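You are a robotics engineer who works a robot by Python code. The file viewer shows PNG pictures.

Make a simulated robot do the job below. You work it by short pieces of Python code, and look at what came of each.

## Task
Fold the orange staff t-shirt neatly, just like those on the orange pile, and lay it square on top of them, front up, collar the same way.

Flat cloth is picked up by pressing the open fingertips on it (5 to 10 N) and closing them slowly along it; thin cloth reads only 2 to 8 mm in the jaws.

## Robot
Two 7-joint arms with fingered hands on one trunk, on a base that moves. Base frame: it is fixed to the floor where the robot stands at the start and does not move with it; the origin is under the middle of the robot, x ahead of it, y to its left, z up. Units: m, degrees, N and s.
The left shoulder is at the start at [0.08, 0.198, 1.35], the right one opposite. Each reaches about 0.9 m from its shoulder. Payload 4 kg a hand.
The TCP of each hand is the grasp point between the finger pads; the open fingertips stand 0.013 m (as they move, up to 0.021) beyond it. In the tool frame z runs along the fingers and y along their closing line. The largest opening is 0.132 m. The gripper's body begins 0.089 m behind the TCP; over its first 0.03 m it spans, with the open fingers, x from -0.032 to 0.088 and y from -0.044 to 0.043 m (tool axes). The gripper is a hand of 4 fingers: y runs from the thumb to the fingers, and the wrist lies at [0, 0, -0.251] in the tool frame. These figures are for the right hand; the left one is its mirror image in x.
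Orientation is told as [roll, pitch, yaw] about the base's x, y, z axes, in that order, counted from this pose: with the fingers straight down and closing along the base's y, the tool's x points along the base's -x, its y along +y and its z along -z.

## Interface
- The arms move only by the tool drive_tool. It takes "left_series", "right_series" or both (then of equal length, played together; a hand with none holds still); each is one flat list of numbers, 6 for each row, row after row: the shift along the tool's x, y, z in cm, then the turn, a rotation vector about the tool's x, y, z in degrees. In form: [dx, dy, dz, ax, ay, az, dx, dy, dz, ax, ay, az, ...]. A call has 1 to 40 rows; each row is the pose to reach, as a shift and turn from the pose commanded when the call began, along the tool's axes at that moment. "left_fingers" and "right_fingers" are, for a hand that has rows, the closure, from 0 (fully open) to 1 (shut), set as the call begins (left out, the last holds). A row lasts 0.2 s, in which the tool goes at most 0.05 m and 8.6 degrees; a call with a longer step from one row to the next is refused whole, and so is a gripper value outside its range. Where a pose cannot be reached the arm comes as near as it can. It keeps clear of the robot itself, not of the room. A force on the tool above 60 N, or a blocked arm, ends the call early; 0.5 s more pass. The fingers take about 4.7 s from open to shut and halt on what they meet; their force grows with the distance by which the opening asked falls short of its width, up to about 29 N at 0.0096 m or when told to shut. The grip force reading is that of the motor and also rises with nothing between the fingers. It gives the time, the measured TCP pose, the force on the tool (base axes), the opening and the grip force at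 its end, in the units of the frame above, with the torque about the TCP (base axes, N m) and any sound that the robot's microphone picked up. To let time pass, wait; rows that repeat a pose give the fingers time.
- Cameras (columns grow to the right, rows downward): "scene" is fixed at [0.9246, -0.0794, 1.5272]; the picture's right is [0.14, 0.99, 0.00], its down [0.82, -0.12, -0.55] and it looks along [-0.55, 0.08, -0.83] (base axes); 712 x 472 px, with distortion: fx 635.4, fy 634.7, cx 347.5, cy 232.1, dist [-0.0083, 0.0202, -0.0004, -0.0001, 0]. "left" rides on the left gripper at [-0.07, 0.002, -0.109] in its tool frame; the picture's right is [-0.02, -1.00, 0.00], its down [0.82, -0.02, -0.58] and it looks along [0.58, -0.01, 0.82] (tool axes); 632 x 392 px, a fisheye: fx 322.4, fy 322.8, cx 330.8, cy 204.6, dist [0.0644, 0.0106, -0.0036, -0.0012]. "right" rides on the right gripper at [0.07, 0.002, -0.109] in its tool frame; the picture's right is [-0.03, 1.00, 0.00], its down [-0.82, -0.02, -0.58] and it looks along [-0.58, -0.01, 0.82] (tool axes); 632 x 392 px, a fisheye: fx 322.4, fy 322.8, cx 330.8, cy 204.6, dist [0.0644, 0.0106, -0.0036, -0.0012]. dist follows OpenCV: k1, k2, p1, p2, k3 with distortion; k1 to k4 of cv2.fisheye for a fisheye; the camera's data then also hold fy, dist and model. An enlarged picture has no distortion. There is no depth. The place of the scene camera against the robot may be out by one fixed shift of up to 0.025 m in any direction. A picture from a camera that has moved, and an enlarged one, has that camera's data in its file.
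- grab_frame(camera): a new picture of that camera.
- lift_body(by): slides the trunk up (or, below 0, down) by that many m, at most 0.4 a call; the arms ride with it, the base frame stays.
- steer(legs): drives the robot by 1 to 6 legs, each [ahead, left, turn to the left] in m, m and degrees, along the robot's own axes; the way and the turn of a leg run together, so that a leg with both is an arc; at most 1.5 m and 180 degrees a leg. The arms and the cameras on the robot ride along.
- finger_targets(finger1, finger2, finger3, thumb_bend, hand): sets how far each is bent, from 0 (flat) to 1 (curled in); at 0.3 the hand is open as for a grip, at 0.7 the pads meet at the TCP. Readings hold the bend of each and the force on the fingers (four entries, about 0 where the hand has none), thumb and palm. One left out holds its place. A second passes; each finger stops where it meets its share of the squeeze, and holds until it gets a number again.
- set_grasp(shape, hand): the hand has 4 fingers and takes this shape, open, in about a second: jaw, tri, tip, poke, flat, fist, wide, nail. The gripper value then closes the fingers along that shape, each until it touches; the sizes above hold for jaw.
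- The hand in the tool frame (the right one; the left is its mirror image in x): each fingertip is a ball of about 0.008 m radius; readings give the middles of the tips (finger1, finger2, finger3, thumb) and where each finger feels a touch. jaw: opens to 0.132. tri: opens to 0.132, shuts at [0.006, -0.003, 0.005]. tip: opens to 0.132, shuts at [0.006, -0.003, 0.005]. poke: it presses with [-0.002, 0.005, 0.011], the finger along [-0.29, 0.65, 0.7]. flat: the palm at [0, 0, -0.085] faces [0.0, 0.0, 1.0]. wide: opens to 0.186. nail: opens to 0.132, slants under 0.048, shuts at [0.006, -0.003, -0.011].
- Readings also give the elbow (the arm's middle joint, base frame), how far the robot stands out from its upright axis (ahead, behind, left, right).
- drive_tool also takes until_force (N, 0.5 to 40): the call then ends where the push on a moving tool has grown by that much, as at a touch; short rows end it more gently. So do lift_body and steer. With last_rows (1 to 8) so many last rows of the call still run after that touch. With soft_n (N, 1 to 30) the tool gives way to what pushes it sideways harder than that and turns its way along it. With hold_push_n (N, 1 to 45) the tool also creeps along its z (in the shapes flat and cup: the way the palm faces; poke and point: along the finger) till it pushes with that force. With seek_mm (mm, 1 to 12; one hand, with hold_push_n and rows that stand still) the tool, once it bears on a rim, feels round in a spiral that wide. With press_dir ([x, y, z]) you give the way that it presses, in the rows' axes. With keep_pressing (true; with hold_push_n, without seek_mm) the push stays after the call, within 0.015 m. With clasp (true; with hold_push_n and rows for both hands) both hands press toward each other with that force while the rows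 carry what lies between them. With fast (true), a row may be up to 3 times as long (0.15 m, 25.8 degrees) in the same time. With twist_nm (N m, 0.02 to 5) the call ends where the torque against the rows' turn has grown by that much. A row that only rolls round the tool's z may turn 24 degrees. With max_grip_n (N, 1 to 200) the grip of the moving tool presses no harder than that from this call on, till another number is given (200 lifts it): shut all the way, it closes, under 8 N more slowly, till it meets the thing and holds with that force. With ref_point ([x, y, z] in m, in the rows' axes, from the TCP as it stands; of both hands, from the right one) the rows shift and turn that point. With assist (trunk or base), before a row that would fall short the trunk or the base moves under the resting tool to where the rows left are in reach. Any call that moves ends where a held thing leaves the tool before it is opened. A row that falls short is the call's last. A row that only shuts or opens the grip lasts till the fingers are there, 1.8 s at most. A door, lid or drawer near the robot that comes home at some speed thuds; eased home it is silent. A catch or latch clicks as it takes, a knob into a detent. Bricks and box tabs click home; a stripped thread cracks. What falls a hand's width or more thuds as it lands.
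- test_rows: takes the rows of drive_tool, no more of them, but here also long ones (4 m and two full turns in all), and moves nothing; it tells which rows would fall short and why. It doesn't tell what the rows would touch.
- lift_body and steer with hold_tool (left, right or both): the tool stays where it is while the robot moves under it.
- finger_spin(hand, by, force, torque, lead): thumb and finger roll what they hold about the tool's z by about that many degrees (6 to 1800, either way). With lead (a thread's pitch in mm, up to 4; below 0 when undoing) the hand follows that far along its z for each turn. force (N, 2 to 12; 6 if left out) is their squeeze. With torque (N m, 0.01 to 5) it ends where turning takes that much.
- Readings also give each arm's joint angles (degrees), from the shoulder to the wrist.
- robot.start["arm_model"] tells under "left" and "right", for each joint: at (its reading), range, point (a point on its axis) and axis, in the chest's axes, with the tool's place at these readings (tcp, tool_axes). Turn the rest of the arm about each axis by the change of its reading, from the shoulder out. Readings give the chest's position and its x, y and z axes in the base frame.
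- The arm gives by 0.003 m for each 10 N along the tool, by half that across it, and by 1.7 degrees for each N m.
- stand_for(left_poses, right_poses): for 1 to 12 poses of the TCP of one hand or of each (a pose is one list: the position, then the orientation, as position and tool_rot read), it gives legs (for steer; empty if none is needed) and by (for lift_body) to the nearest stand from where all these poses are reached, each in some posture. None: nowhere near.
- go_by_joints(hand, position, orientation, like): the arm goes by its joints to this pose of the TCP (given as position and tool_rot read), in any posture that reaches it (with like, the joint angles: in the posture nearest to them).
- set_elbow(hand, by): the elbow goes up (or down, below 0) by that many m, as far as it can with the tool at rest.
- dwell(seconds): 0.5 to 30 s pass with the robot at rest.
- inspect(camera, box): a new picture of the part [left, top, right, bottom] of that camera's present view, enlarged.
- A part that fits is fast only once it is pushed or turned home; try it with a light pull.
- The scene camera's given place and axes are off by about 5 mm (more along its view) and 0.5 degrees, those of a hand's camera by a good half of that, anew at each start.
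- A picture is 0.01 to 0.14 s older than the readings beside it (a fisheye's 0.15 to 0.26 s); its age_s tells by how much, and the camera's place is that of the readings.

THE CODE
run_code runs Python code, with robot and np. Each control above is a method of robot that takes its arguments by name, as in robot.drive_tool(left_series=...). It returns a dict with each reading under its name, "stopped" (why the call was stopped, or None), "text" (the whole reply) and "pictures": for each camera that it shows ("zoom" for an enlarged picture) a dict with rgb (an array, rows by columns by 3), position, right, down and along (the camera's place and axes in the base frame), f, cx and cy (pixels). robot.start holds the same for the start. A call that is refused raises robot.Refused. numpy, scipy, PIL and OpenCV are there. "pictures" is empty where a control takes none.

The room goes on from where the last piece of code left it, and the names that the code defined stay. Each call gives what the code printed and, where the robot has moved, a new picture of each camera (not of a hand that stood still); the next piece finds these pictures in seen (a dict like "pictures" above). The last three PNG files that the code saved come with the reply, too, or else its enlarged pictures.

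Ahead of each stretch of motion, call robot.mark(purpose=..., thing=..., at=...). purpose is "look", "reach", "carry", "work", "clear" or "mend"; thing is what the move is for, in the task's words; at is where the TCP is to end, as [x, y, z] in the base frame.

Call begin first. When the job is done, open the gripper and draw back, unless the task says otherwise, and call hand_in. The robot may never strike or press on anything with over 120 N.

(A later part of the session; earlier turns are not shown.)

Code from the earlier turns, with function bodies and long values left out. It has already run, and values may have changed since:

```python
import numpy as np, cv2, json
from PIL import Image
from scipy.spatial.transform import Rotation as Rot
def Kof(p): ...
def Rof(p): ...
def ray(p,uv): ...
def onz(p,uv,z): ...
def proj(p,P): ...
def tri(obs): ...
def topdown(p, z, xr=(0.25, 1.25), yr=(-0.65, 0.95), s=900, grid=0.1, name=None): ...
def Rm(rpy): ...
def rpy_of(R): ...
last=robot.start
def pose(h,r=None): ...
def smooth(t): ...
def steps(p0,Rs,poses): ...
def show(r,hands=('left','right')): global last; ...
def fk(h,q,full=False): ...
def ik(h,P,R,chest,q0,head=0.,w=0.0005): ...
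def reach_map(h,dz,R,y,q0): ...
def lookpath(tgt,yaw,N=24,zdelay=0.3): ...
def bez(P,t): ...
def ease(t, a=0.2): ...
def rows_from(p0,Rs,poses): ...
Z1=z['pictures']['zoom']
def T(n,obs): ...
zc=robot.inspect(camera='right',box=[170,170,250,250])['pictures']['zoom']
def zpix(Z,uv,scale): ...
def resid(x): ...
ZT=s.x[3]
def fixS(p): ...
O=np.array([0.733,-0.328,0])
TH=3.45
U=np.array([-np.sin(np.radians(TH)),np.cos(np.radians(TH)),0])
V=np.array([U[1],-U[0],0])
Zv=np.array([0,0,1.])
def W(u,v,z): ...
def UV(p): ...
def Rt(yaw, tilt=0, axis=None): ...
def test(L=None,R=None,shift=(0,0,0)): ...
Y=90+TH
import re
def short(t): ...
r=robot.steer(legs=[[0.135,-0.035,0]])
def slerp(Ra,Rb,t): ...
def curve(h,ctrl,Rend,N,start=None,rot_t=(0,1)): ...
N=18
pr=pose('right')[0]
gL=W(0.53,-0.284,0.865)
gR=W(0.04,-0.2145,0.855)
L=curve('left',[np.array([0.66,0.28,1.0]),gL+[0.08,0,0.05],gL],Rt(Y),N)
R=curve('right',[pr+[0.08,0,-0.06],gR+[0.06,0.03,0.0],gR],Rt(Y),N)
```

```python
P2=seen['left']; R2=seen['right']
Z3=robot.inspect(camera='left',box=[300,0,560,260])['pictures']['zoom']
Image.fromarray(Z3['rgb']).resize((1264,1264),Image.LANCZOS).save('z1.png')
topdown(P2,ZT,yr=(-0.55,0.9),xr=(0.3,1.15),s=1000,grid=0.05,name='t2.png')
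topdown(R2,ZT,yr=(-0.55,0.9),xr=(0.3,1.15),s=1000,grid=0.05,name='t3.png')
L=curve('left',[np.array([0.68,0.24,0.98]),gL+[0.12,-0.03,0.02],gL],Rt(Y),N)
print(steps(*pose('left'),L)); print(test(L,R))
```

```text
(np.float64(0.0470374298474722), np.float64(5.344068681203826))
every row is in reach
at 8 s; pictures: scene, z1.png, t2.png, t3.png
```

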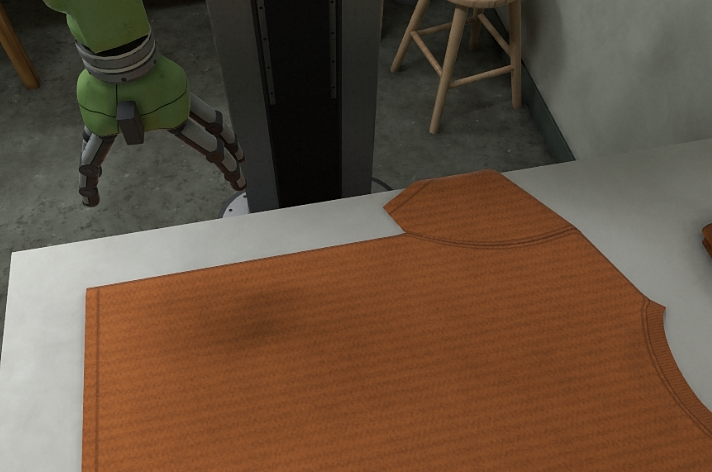

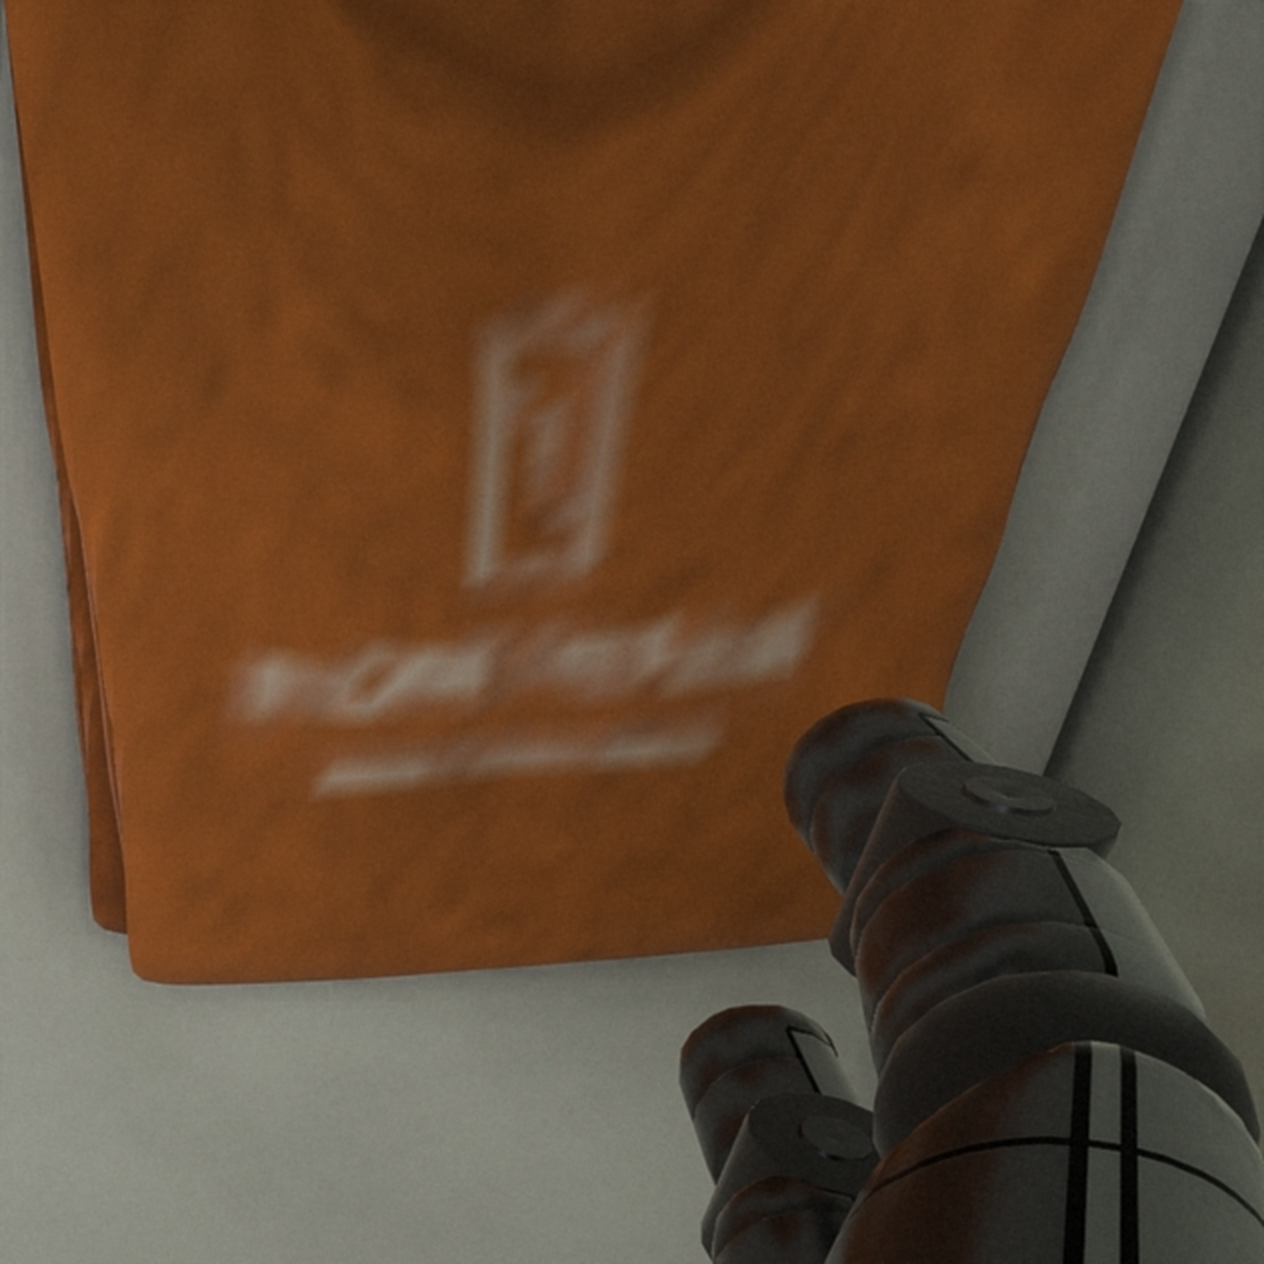

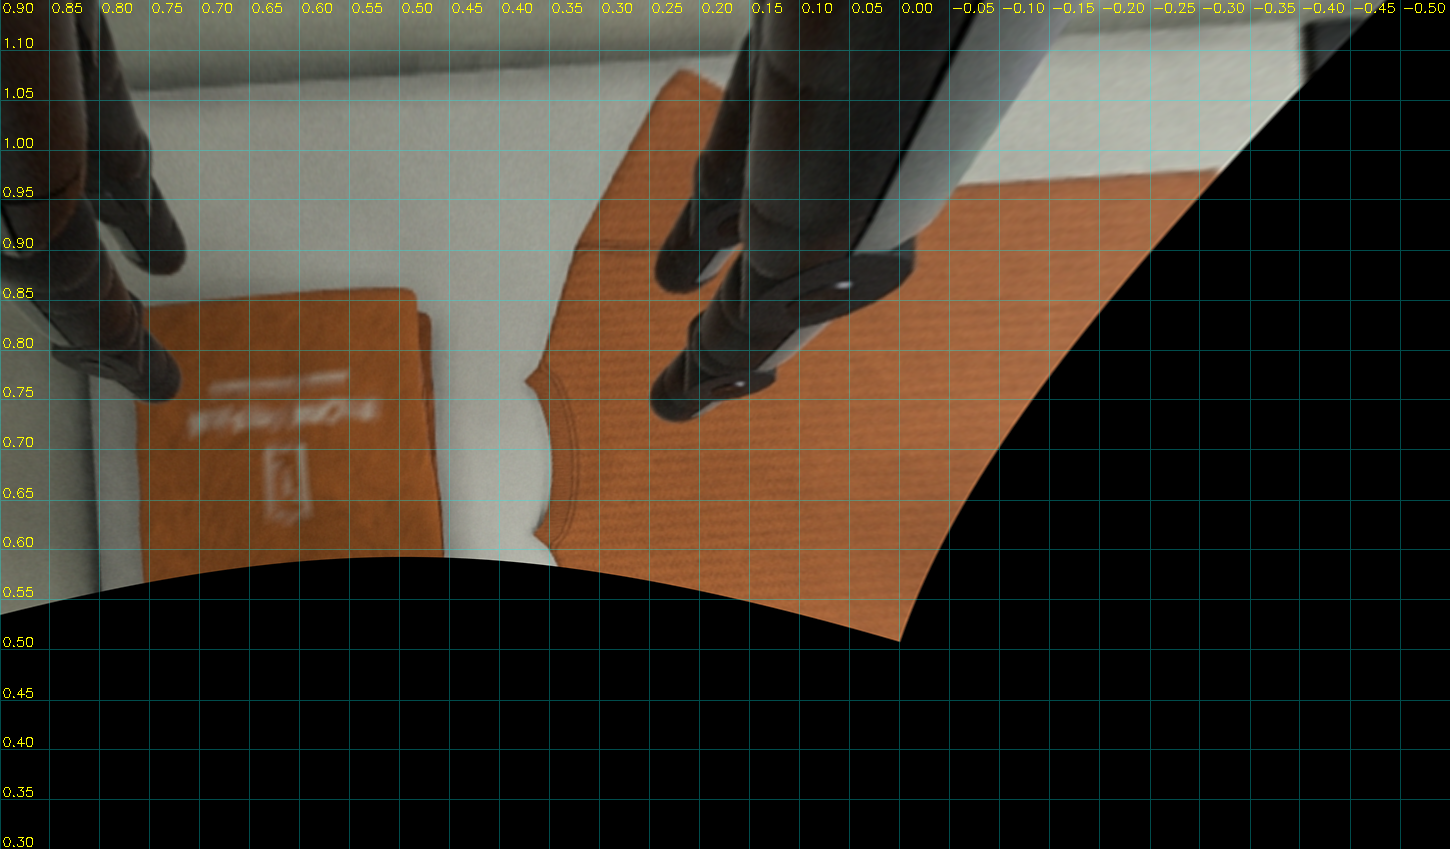

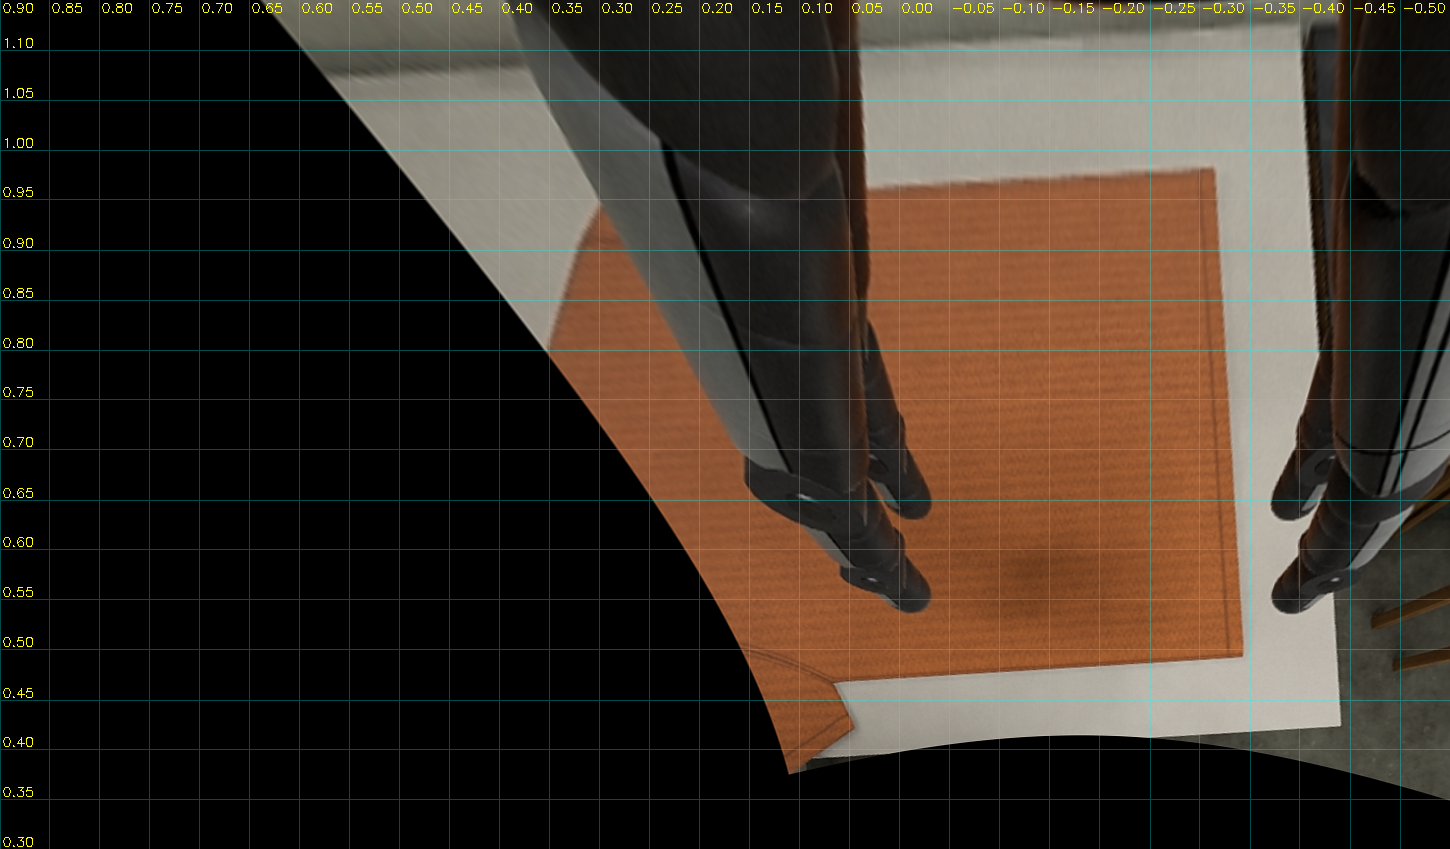

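```python
T('logo corner',[(Z1,(524/2,893/2)),(Z3,(472/2,585/2))])
T('line left',[(Z1,(408/2,1035/2)),(Z3,(316/2,797/2))])
T('text right',[(Z1,(800/2,908/2)),(Z3,(815/2,598/2))])
T('far right corner',[(Z1,(265/2,1162/2)),(Z3,(138/2,977/2))])
robot.mark(purpose='reach',thing='near hem corner and near sleeve of the orange t-shirt',at=gR.round(3).tolist())
def go(L=None,R=None,lf=None,rf=None,start=None,**kw):
    for h,ps,f in (('left',L,lf),('right',R,rf)):
        if ps is not None:
            p,Rs=(start or {}).get(h) or pose(h); kw[h+'_series']=rows_from(p,Rs,ps)
            if f is not None: kw[h+'_fingers']=f
    r=robot.drive_tool(**kw); show(r)
    extra=[l for l in r['text'].split('\n') if not re.match(r'(left_|right_|time|trunk|robot x|stands|chest)',l)]
    if extra: print(extra)
    return r
r=go(L,R,lf=1-0.042/0.132,rf=1-0.033/0.132)
print(r['left_fingertips'],r['right_fingertips'])
```

```text
logo corner [0.7004 0.59   0.8308] [0.0005 0.0005]
line left [0.7715 0.5482 0.8284] [0.0007 0.0007]
text right [0.7031 0.6925 0.8381] [0.0002 0.0002]
far right corner [0.8431 0.4863 0.8306] [0.0013 0.0013]
t 12.3 stopped None
left [0.4165, 0.1841, 0.8655] [-0.1, 0.1, 93.7] F [-1.4, 0.1, 1.5] gap 0.0426 grip 0.1 ff [0.0, 0.0, 0.0, 0.0, 0.0, 0.0] q [6.1, -57.6, 58.2, 100.2, 136.0, 125.4, -46.6]
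right [0.5146, -0.3016, 0.8556] [-0.1, -0.1, 93.4] F [1.5, 1.5, 0.1] gap 0.033 grip 0.1 ff [0.0, 0.0, 0.0, 0.0, 0.0, 0.0] q [13.2, -39.9, 66.7, 73.1, 136.8, 124.1, -59.8]
base [0.1323, -0.0357, 0.2] chest [0.1354, -0.0351, 1.353]
["left joints allow a turn about the tool's z of: [40.0, -230.0]", "right joints allow a turn about the tool's z of: [250.0, 0.0]"]
[[-0.0174, 0.0289, 0.0054], [0.0176, 0.0292, 0.005], [0.018, -0.0288, 0.0047], [-0.0176, -0.0293, 0.0051]] [[0.0174, 0.0247, 0.005], [-0.0187, 0.0239, 0.005], [-0.0178, -0.0233, 0.0051], [0.0184, -0.0237, 0.005]]
at 12 s; pictures: scene, right, left
```

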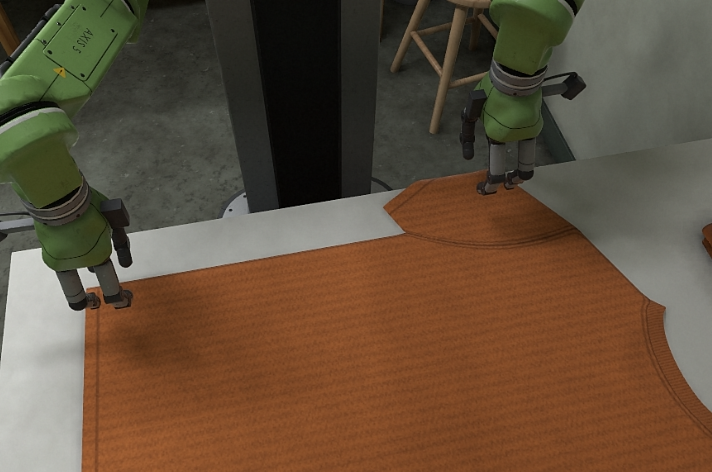

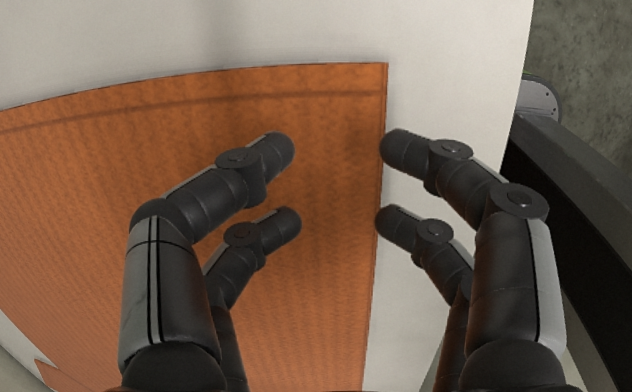

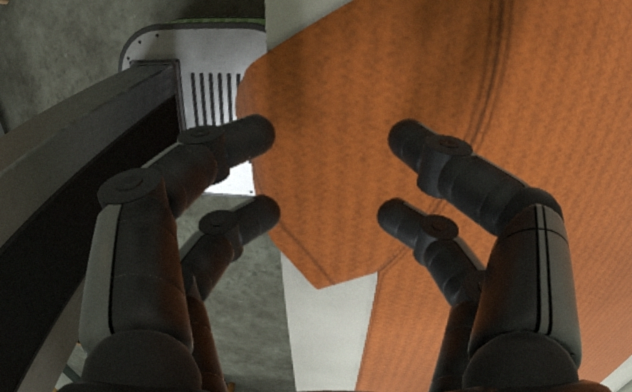

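```python
def uvz(p,pix,z=None): return np.round([UV(q)[:2] for q in onz(p,pix,ZT if z is None else z)],4).tolist()
def tips(h):
    p,Rs=pose(h); return np.array([p+Rs@np.array(t) for t in last[h+'_fingertips']])
print('R edge',uvz(seen['right'],[(388,63),(384,150),(376,240),(368,330),(200,73)]))
print('R tips',np.round([UV(t) for t in tips('right')],4).tolist())
print('L table edge',uvz(seen['left'],[(265,10),(267,50),(283,260),(290,340)],0.802), 'cuff',uvz(seen['left'],[(318,289),(378,272),(352,0)]))
print('L tips',np.round([UV(t) for t in tips('left')],4).tolist())
T('hem',[(seen['right'],(388,63)),(R2,(193.5,96.5)),(zc,zpix(zc,(340,511),1100/632))])
```

```text
R edge [[-0.001, -0.2449], [0.0462, -0.2451], [0.1115, -0.2442], [0.2191, -0.2445], [-0.0008, -0.1512]]
R tips [[0.0221, -0.2411, 0.8505], [0.0582, -0.2403, 0.8506], [0.0573, -0.1931, 0.8506], [0.0211, -0.1927, 0.8506]]
L table edge [[0.596, -0.32], [0.5755, -0.3197], [0.4264, -0.3185], [0.3108, -0.32]] cuff [[0.3976, -0.2918], [0.4188, -0.2458], [0.6013, -0.2774]]
L tips [[0.5475, -0.3141, 0.86], [0.5125, -0.3142, 0.8605], [0.5123, -0.2562, 0.8609], [0.5479, -0.2559, 0.8604]]
hem [ 0.4914 -0.3422  0.8058] [0.0032 0.0031 0.0009]
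at 12 s; pictures: none, as the robot has not moved
```

```python
gL=W(0.53,-0.282,0.823); gR=W(0.037,-0.216,0.823)
L=curve('left',[gL],Rt(Y),4); R=curve('right',[gR],Rt(Y),4)
r=go(L,R)
r=robot.drive_tool(left_series=[0]*6*3,right_series=[0]*6*3,hold_push_n=7); show(r); print(r['text'])
```

```text
t 13.6 stopped None
left [0.4202, 0.1846, 0.8222] [0.0, 0.1, 93.2] F [-1.2, 0.2, 1.6] gap 0.0426 grip 0.1 ff [0.0, 0.1, 0.0, 0.0, 0.1, 0.0] q [6.1, -51.5, 49.6, 98.2, 139.9, 118.6, -43.1]
right [0.5155, -0.3042, 0.8229] [0.0, -0.1, 93.4] F [1.2, 0.2, -0.5] gap 0.033 grip 0.0 ff [0.0, 0.1, 0.1, 0.0, 0.0, 0.0] q [13.6, -38.5, 64.3, 69.4, 140.9, 117.0, -56.1]
base [0.1323, -0.0357, 0.2] chest [0.1356, -0.0351, 1.3496]
["left joints allow a turn about the tool's z of: [130.0, -220.0]", "right joints allow a turn about the tool's z of: [240.0, -60.0]"]
t 14.7 stopped None
left [0.4196, 0.1847, 0.8197] [-0.1, 0.1, 93.2] F [-0.6, -0.8, 2.0] gap 0.0426 grip 0.1 ff [0.0, 0.0, 0.1, 0.0, 0.0, 0.0] q [6.1, -51.3, 49.1, 98.1, 140.3, 118.0, -42.7]
right [0.5156, -0.3041, 0.8153] [-0.1, 0.0, 93.4] F [0.8, 3.1, 0.7] gap 0.033 grip 0.2 ff [0.0, 0.0, 0.0, 0.1, 0.0, 0.0] q [13.6, -37.8, 62.9, 69.0, 141.8, 115.4, -55.2]
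base [0.1323, -0.0357, 0.2] chest [0.1351, -0.0349, 1.3496]
time: 14.7
left_position: [0.4196, 0.1847, 0.8197]
left_tool_rot: [-0.1, 0.1, 93.2]
left_contact_force: [-0.6, -0.8, 2.0]
left_mean force: [-0.59, -0.48, 2.06]
left_torque: [0.18, -0.17, 0.18]
left_finger_gap: 0.0426
left_grasp_force: 0.1
left_shape: jaw
left_bend: [0.57, 0.57, 0.57, 0.57]
left_finger forces: [0.0, 0.0, 0.1, 0.0, 0.0, 0.0]
left_fingertips: [[-0.0174, 0.0289, 0.0054], [0.0176, 0.0292, 0.005], [0.018, -0.0288, 0.0047], [-0.0176, -0.0293, 0.0051]]
left_joint angles: [6.1, -51.3, 49.1, 98.1, 140.3, 118.0, -42.7]
left_elbow: [0.114, 0.152, 1.076]
right_position: [0.5156, -0.3041, 0.8153]
right_tool_rot: [-0.1, 0.0, 93.4]
right_contact_force: [0.8, 3.1, 0.7]
right_mean force: [1.14, 1.9, -0.21]
right_torque: [-0.42, 0.14, 0.1]
right_finger_gap: 0.033
right_grasp_force: 0.2
right_shape: jaw
right_bend: [0.6, 0.6, 0.6, 0.6]
right_finger forces: [0.0, 0.0, 0.0, 0.1, 0.0, 0.0]
right_fingertips: [[0.0174, 0.0247, 0.005], [-0.0187, 0.0239, 0.005], [-0.0178, -0.0233, 0.0051], [0.0184, -0.0237, 0.005]]
right_joint angles: [13.6, -37.8, 62.9, 69.0, 141.8, 115.4, -55.2]
right_elbow: [0.216, -0.233, 1.08]
left joints allow a turn about the tool's z of: [130.0, -220.0]
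right joints allow a turn about the tool's z of: [230.0, -60.0]
trunk travel left (down, up): [-0.763, 0.077]
robot x, y, heading: [0.1323, -0.0357, 0.2]
stands out: [0.45, 0.28, 0.31, 0.36]
chest position: [0.1351, -0.0349, 1.3496]
chest axes: [[1.0, 0.0017, -0.0003], [-0.0017, 1.0, -0.0001], [0.0003, 0.0001, 1.0]]
at 15 s; pictures: scene, right, left
```

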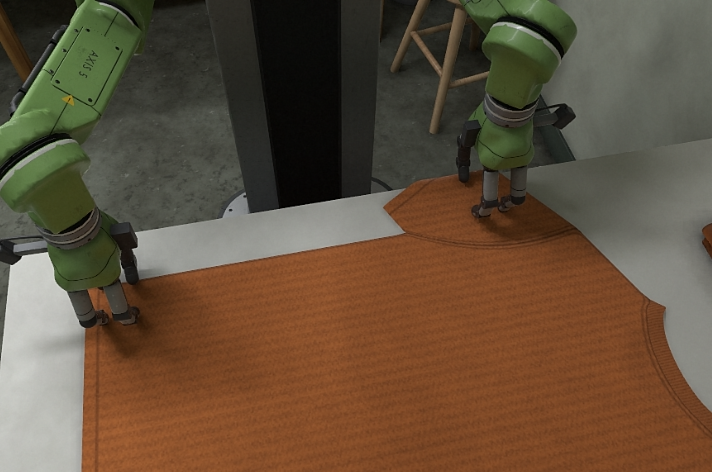

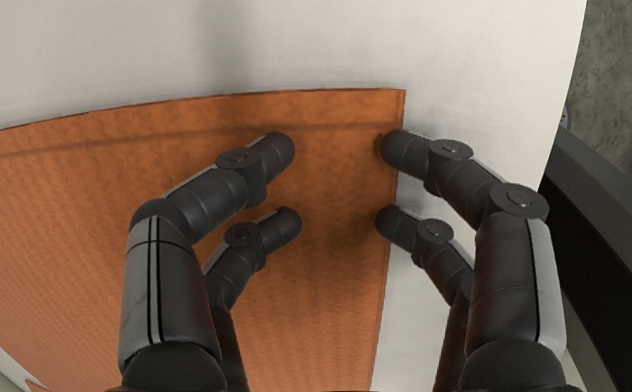

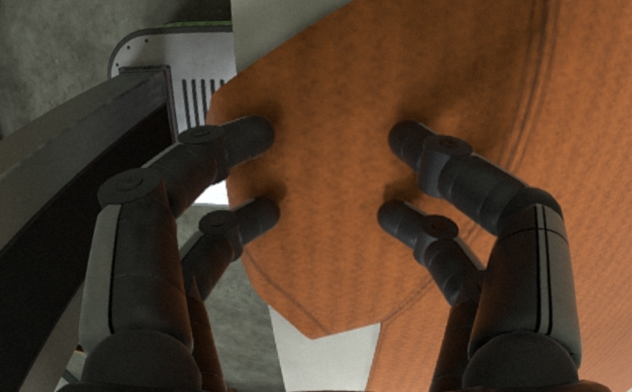

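```python
r=robot.drive_tool(left_series=[0]*6*8,right_series=[0]*6*8,hold_push_n=8); show(r); print(r['left_fingertips'],r['right_fingertips'])
```

```text
t 16.9 stopped None
left [0.4192, 0.185, 0.8158] [-0.2, 0.1, 93.2] F [-0.9, 0.7, 7.3] gap 0.0429 grip 0.0 ff [0.1, 0.0, 0.1, 0.0, 0.1, 0.0] q [6.1, -50.8, 48.5, 97.7, 140.8, 117.1, -42.2]
right [0.5153, -0.3041, 0.8149] [-0.4, 0.0, 93.4] F [-0.5, 2.8, 10.5] gap 0.0333 grip 0.0 ff [0.0, 0.0, 0.0, 0.0, 0.0, 0.0] q [13.6, -37.7, 62.7, 69.1, 142.0, 115.0, -55.1]
base [0.1323, -0.0357, 0.2] chest [0.1336, -0.0344, 1.3497]
[[-0.0174, 0.0289, 0.0054], [0.0176, 0.0292, 0.005], [0.018, -0.0288, 0.0047], [-0.0176, -0.0293, 0.0051]] [[0.0174, 0.0247, 0.005], [-0.0187, 0.0239, 0.005], [-0.0178, -0.0233, 0.0051], [0.019, -0.0254, 0.0048]]
at 17 s; pictures: scene, left
```

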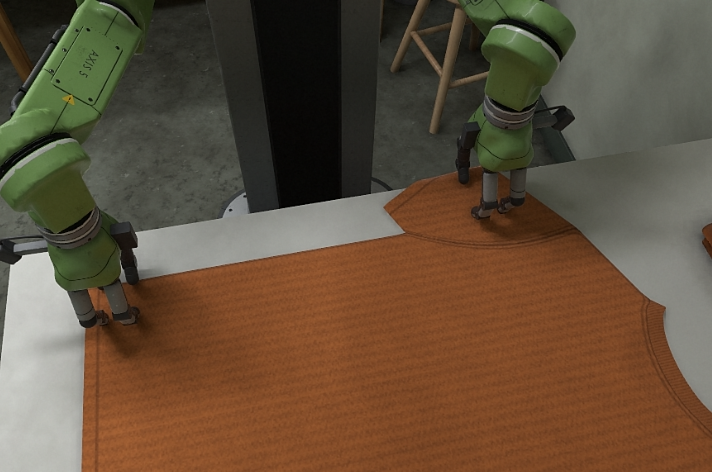

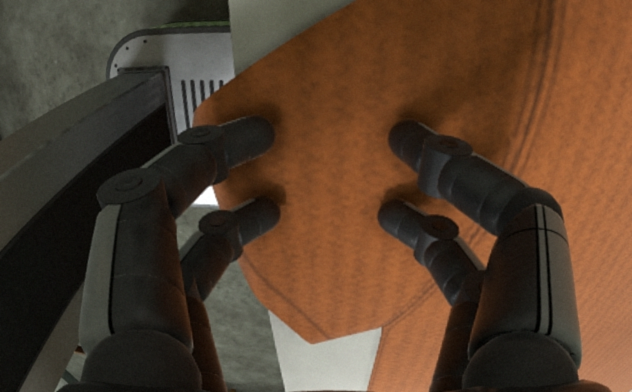

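```python
def pinch_rows(dy,n_move,n_tot,dx=0):
    out=[]
    for i in range(n_tot):
        s=min(1,(i+1)/n_move); out+=[dx*s*100,dy*s*100,0,0,0,0]
    return out
robot.mark(purpose='work',thing='near side of the orange t-shirt',at=W(0.037,-0.08,0.835).round(3).tolist())
r=robot.drive_tool(left_series=pinch_rows(-0.018,7,11),right_series=pinch_rows(-0.013,5,11),left_fingers=1,right_fingers=1,hold_push_n=7); show(r)
print(r['left_fingertips'],r['right_fingertips'])
```

```text
t 19.7 stopped None
left [0.4383, 0.1855, 0.8164] [-0.3, 0.2, 93.2] F [0.1, -0.4, 6.4] gap 0.0 grip 29.1 ff [0.0, 0.0, 0.0, 0.1, 0.1, 0.0] q [5.9, -47.5, 49.1, 94.8, 140.1, 118.5, -42.9]
right [0.5286, -0.3035, 0.8152] [-0.2, -0.1, 93.4] F [1.3, 2.1, 6.8] gap 0.0 grip 28.9 ff [0.0, 0.0, 0.1, 0.1, 0.1, 0.1] q [13.0, -34.7, 62.2, 66.9, 141.7, 115.5, -54.7]
base [0.1323, -0.0358, 0.2] chest [0.1345, -0.035, 1.3496]
[[-0.018, 0.0115, 0.0059], [0.0182, 0.011, 0.0062], [0.0177, -0.0066, 0.0062], [-0.0176, -0.0037, 0.006]] [[0.0179, 0.0075, 0.0048], [-0.0189, 0.0063, 0.0058], [-0.0182, -0.0088, 0.0048], [0.018, -0.0079, 0.0055]]
at 20 s; pictures: scene, right, left
```

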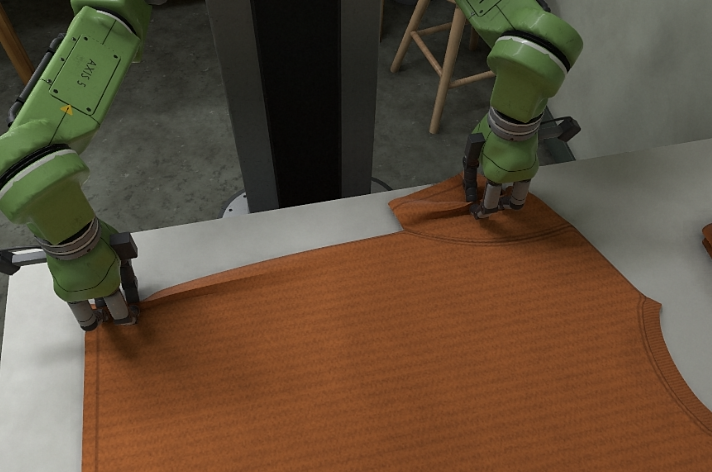

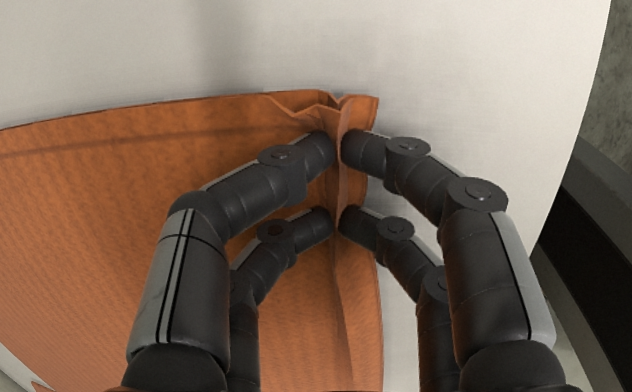

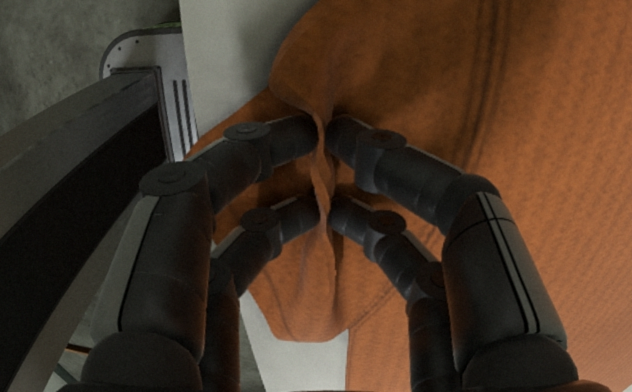

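```python
ZC=0.8155
def arc(u0,v0,u1,v1,z1,peak,tilt,yaw,ts):
    out=[]
    for t in ts:
        a=np.pi*t; s=0.55*t+0.45*(1-np.cos(a))/2
        z=ZC+(z1-ZC)*t+peak*np.sin(a)
        out.append((W(u0+(u1-u0)*s,v0+(v1-v0)*s,z),Rt(yaw,tilt*smooth(t))))
    return out
uL,vL,_=UV(pose('left')[0]); uR,vR,_=UV(pose('right')[0]); print(uL,vL,uR,vR)
ts=[ease((i+1)/20,0.12) for i in range(20)]
AL=arc(uL,vL,uL,-0.012,0.832,0.108,25,Y,ts); AR=arc(uR,vR,uR,-0.077,0.828,0.052,25,Y,ts)
print(test(AL,AR))
Image.fromarray(robot.inspect(camera='right',box=[250,60,420,230])['pictures']['zoom']['rgb']).save('z1.png')
```

```text
0.5303036836857823 -0.2632647774946164 0.036755875288258646 -0.2025552162542204
left hand would fall short: row 19, 20 (row 19: the arm is stretched; short by 0.004 m and 0.0 degrees; the last pose is in reach with the trunk moved by -0.15 m; with assist the robot looks for a place from which the rows are in reach)
at 20 s; pictures: scene, z1.png
```

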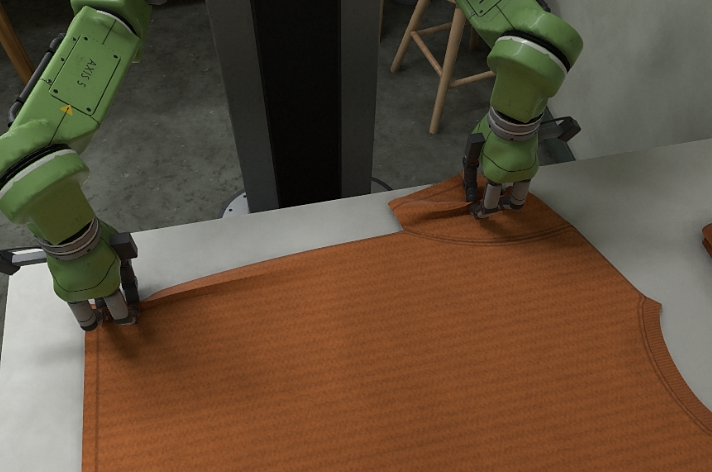

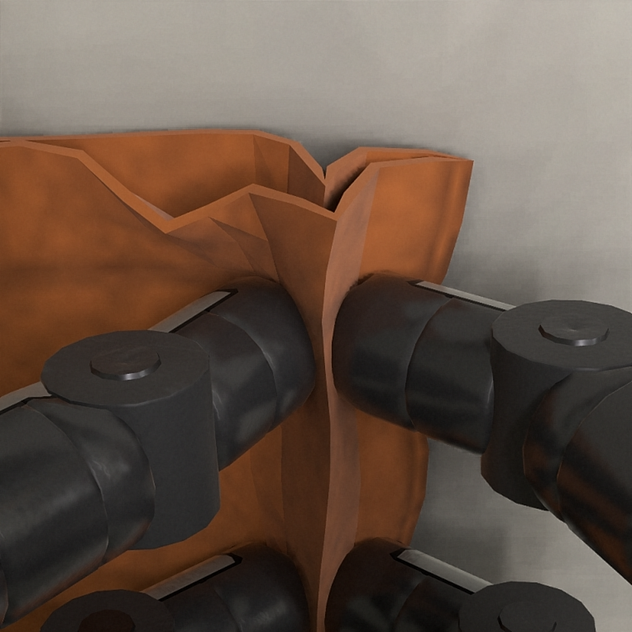

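```python
AL=arc(uL,vL,uL,-0.012,0.832,0.108,20,Y,ts); AR=arc(uR,vR,uR,-0.077,0.828,0.052,20,Y,ts)
print(test(AL,AR))
r=go(AL[:10],AR[:10])
```

```text
every row is in reach
t 23.0 stopped None
left [0.5649, 0.1923, 0.9281] [10.2, -0.5, 93.3] F [-0.9, -1.7, 0.0] gap 0.0 grip 29.6 ff [0.0, 0.0, 0.0, 0.0, 0.0, 0.0] q [4.3, -24.5, 80.2, 48.1, 116.8, 150.8, -63.7]
right [0.5913, -0.2989, 0.8696] [10.1, 0.2, 93.4] F [1.0, 1.1, -1.7] gap 0.0 grip 29.2 ff [0.0, 0.1, 0.0, 0.0, 0.1, 0.0] q [8.7, -13.6, 65.9, 44.2, 127.4, 134.9, -62.8]
base [0.1323, -0.0357, 0.2] chest [0.1371, -0.035, 1.3565]
["left joints allow a turn about the tool's z of: [110.0, -240.0]", "right joints allow a turn about the tool's z of: [260.0, -120.0]"]
at 23 s; pictures: scene, right, left
```

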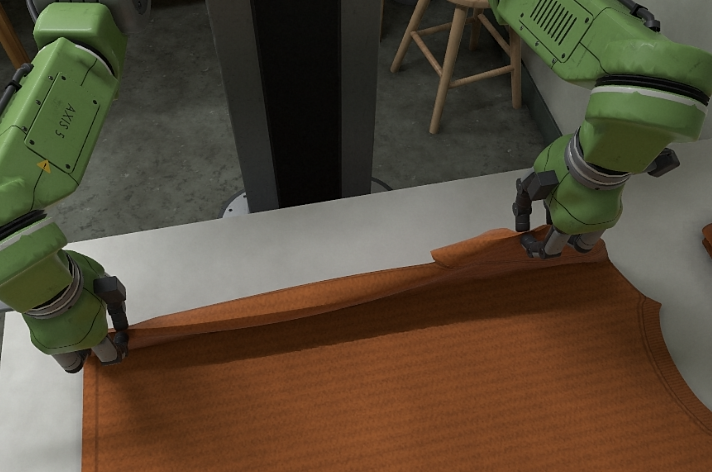

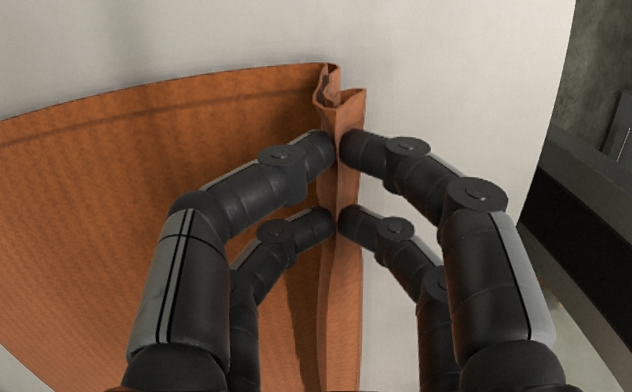

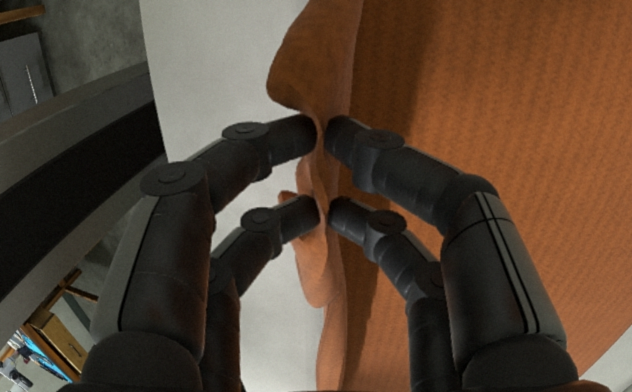

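```python
r=go(AL[10:],AR[10:],start={'left':AL[9],'right':AR[9]})
def shirtmap(p,z=None,ur=(-0.1,0.8),vr=(-0.35,0.42),s=1500,name=None,grid=0.05,lines=(-0.137,0.137)):
    z=ZT if z is None else z
    Wd=int((ur[1]-ur[0])*s); H=int((vr[1]-vr[0])*s)
    uu,vv=np.meshgrid(ur[1]-(np.arange(Wd)+.5)/s, vr[1]-(np.arange(H)+.5)/s)
    P=O+uu.reshape(-1,1)*U+vv.reshape(-1,1)*V+Zv*z
    uv=proj(p,P).astype(np.float32)
    im=np.ascontiguousarray(cv2.remap(p['rgb'],uv[:,0].reshape(H,Wd),uv[:,1].reshape(H,Wd),cv2.INTER_CUBIC))
    im=(255*(im/255.)**0.8).astype(np.uint8)
    ov=im.copy()
    for v in np.arange(np.ceil(vr[0]/grid)*grid,vr[1],grid):
        y=int((vr[1]-v)*s); cv2.line(ov,(0,y),(Wd,y),(0,255,255),1)
    for u in np.arange(np.ceil(ur[0]/grid)*grid,ur[1],grid):
        x=int((ur[1]-u)*s); cv2.line(ov,(x,0),(x,H),(0,255,255),1)
    im=cv2.addWeighted(im,0.78,ov,0.22,0)
    for v in np.arange(np.ceil(vr[0]/grid)*grid,vr[1],grid): cv2.putText(im,f'{v:.2f}',(2,int((vr[1]-v)*s)-3),0,0.45,(255,255,0),1)
    for u in np.arange(np.ceil(ur[0]/grid)*grid,ur[1],grid): cv2.putText(im,f'{u:.2f}',(int((ur[1]-u)*s)+2,12),0,0.45,(255,255,0),1)
    for v in lines: y=int((vr[1]-v)*s); cv2.line(im,(0,y),(Wd,y),(0,0,255),1)
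    if name: Image.fromarray(im).save(name)
    return im
sc=fixS(robot.grab_frame(camera='scene')['pictures']['scene'])
shirtmap(sc,vr=(-0.3,0.12),name='t1.png');
```

```text
t 26.5 stopped None
left [0.6886, 0.2003, 0.8287] [20.1, -0.1, 93.3] F [-2.1, 0.3, 2.0] gap 0.0 grip 29.2 ff [0.1, 0.0, 0.0, 0.1, 0.0, 0.1] q [4.2, 40.2, 14.7, 23.9, 137.2, 122.5, -43.3]
right [0.6537, -0.2955, 0.8246] [20.1, 0.4, 93.5] F [1.5, 1.5, 0.1] gap 0.0 grip 28.9 ff [0.1, 0.1, 0.1, 0.1, 0.1, 0.1] q [6.3, 23.5, 34.1, 24.0, 131.7, 126.3, -54.3]
base [0.1323, -0.0357, 0.2] chest [0.139, -0.035, 1.3565]
["left joints allow a turn about the tool's z of: [130.0, -220.0]", "right joints allow a turn about the tool's z of: [230.0, -120.0]"]
at 27 s; pictures: scene, right, left, t1.png
```

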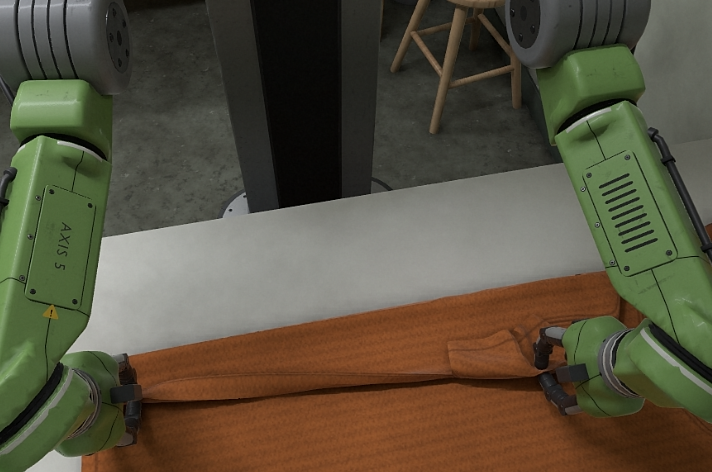

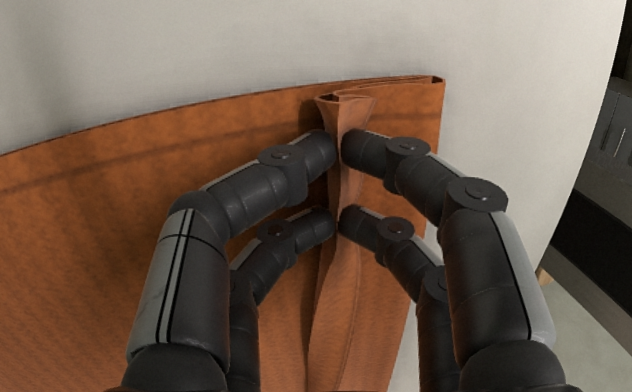

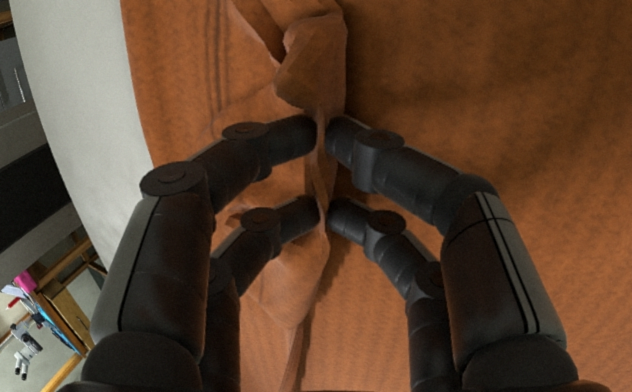

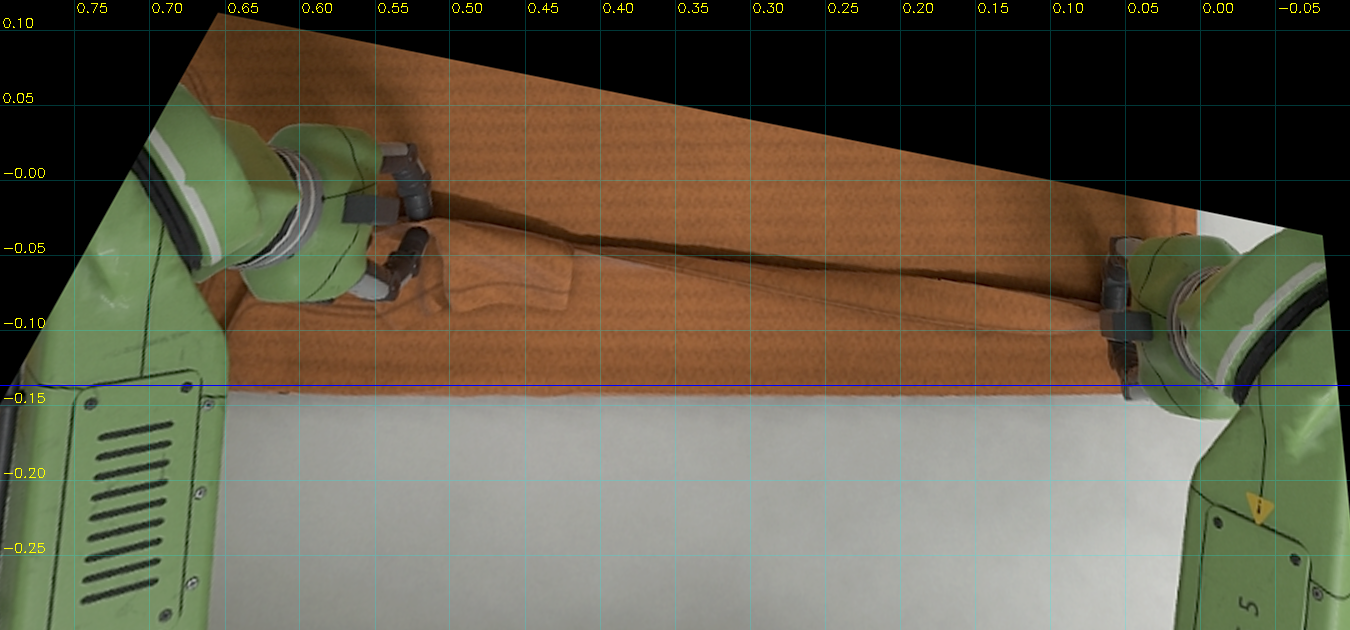

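```python
def poly(pts,ns):
    # pts: list of (pos,R); ns: rows per leg
    out=[]
    for (a,Ra),(b,Rb),n in zip(pts,pts[1:],ns):
        for i in range(n): t=(i+1)/n; out.append((np.array(a)*(1-t)+np.array(b)*t,slerp(Ra,Rb,t)))
    return out
sL=pose('left'); sR=pose('right')
L=poly([sL,sL,(W(uL,0.010,0.8255),Rt(Y,10)),(W(uL,0.075,0.8235),Rt(Y,0)),(W(uL,0.09,0.84),Rt(Y,-3)),(W(uL,0.10,0.93),Rt(Y,-8))],[2,4,6,1,3])
R=poly([sR,sR,(W(uR,-0.058,0.8235),Rt(Y,10)),(W(uR,-0.005,0.8225),Rt(Y,0)),(W(uR,0.005,0.84),Rt(Y,0)),(W(uR,0.03,0.93),Rt(Y,0))],[2,4,6,1,3])
t=test(L,R); print(t)
if 'every' in t:
    robot.mark(purpose='clear',thing='near side of the orange t-shirt',at=R[-1][0].round(3).tolist())
    r=go(L,R,lf=1-0.033/0.132,rf=1-0.030/0.132)
    sc=fixS(robot.grab_frame(camera='scene')['pictures']['scene'])
    shirtmap(sc,vr=(-0.3,0.12),name='t1.png');
```

```text
every row is in reach
t 31.7 stopped None
left [0.801, 0.2074, 0.9289] [-7.7, -0.2, 93.8] F [-0.1, -1.1, 0.4] gap 0.0343 grip 0.0 ff [0.0, 0.0, 0.1, 0.0, 0.1, 0.0] q [4.2, 30.1, 27.1, 45.2, 141.3, 115.8, -39.2]
right [0.7608, -0.2896, 0.9299] [0.1, -0.2, 93.5] F [2.8, 1.8, -0.9] gap 0.0296 grip 0.0 ff [0.0, 0.1, 0.0, 0.0, 0.1, 0.0] q [6.2, 24.9, 40.8, 33.9, 137.1, 123.8, -52.7]
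base [0.1323, -0.0357, 0.2] chest [0.1394, -0.035, 1.3565]
["left joints allow a turn about the tool's z of: [140.0, -210.0]", "right joints allow a turn about the tool's z of: [230.0, -120.0]"]
at 32 s; pictures: scene, right, left, t1.png
```

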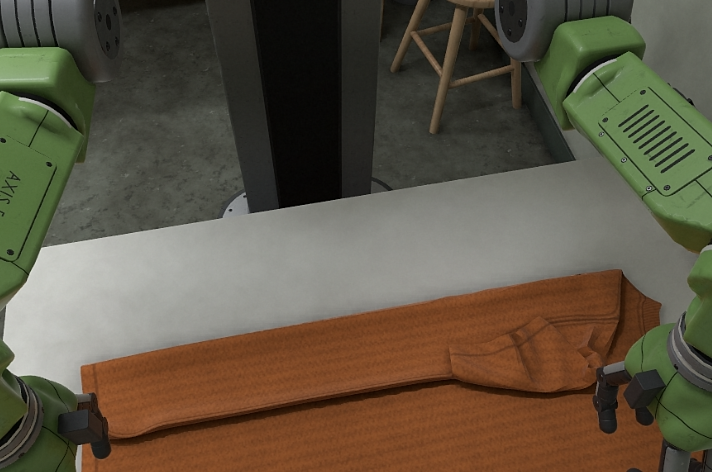

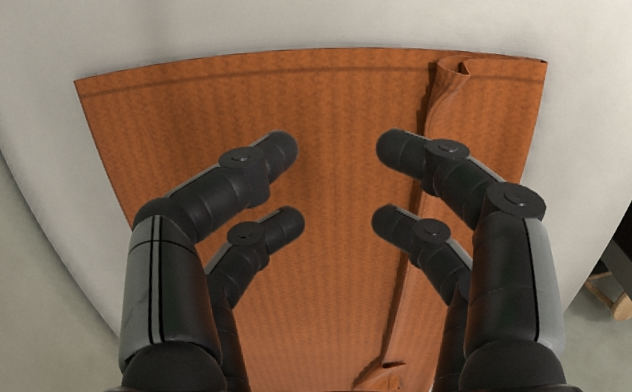

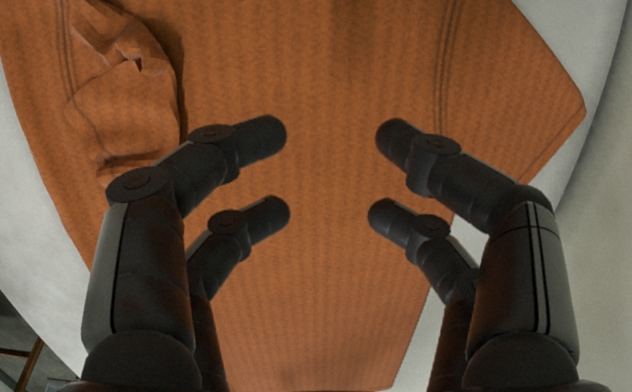

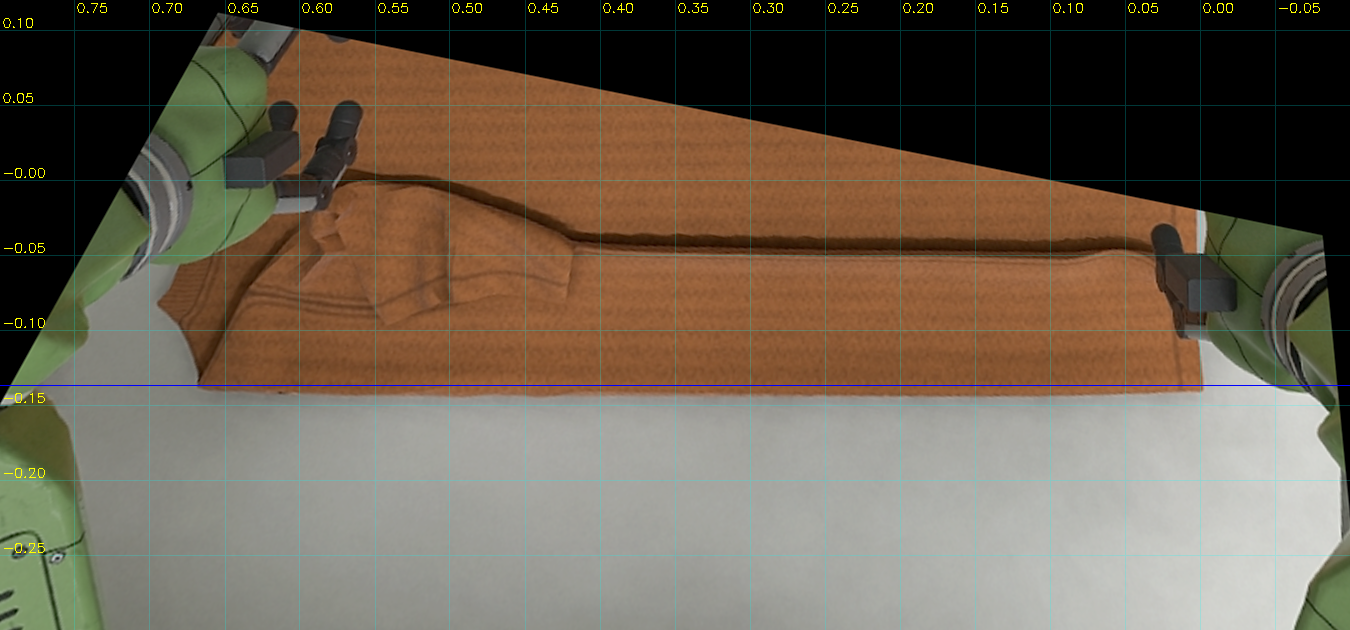

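```python
def zoom(cam,box,name=None,k=2,g=0.75):
    z=robot.inspect(camera=cam,box=box)['pictures']['zoom']
    if name:
        im=(255*(z['rgb']/255.)**g).astype(np.uint8)
        Image.fromarray(im).resize((int(im.shape[1]*k),int(im.shape[0]*k)),Image.LANCZOS).save(name)
    return fixS(z) if cam=='scene' else z
Za=zoom('scene',[430,280,640,420],'z1.png')
Zb=zoom('left',[20,0,220,200],'z2.png',k=1.7)
Zc=zoom('right',[400,30,560,190],'z3.png',k=1.5)
```

```text
at 32 s; pictures: z1.png, z2.png, z3.png
```

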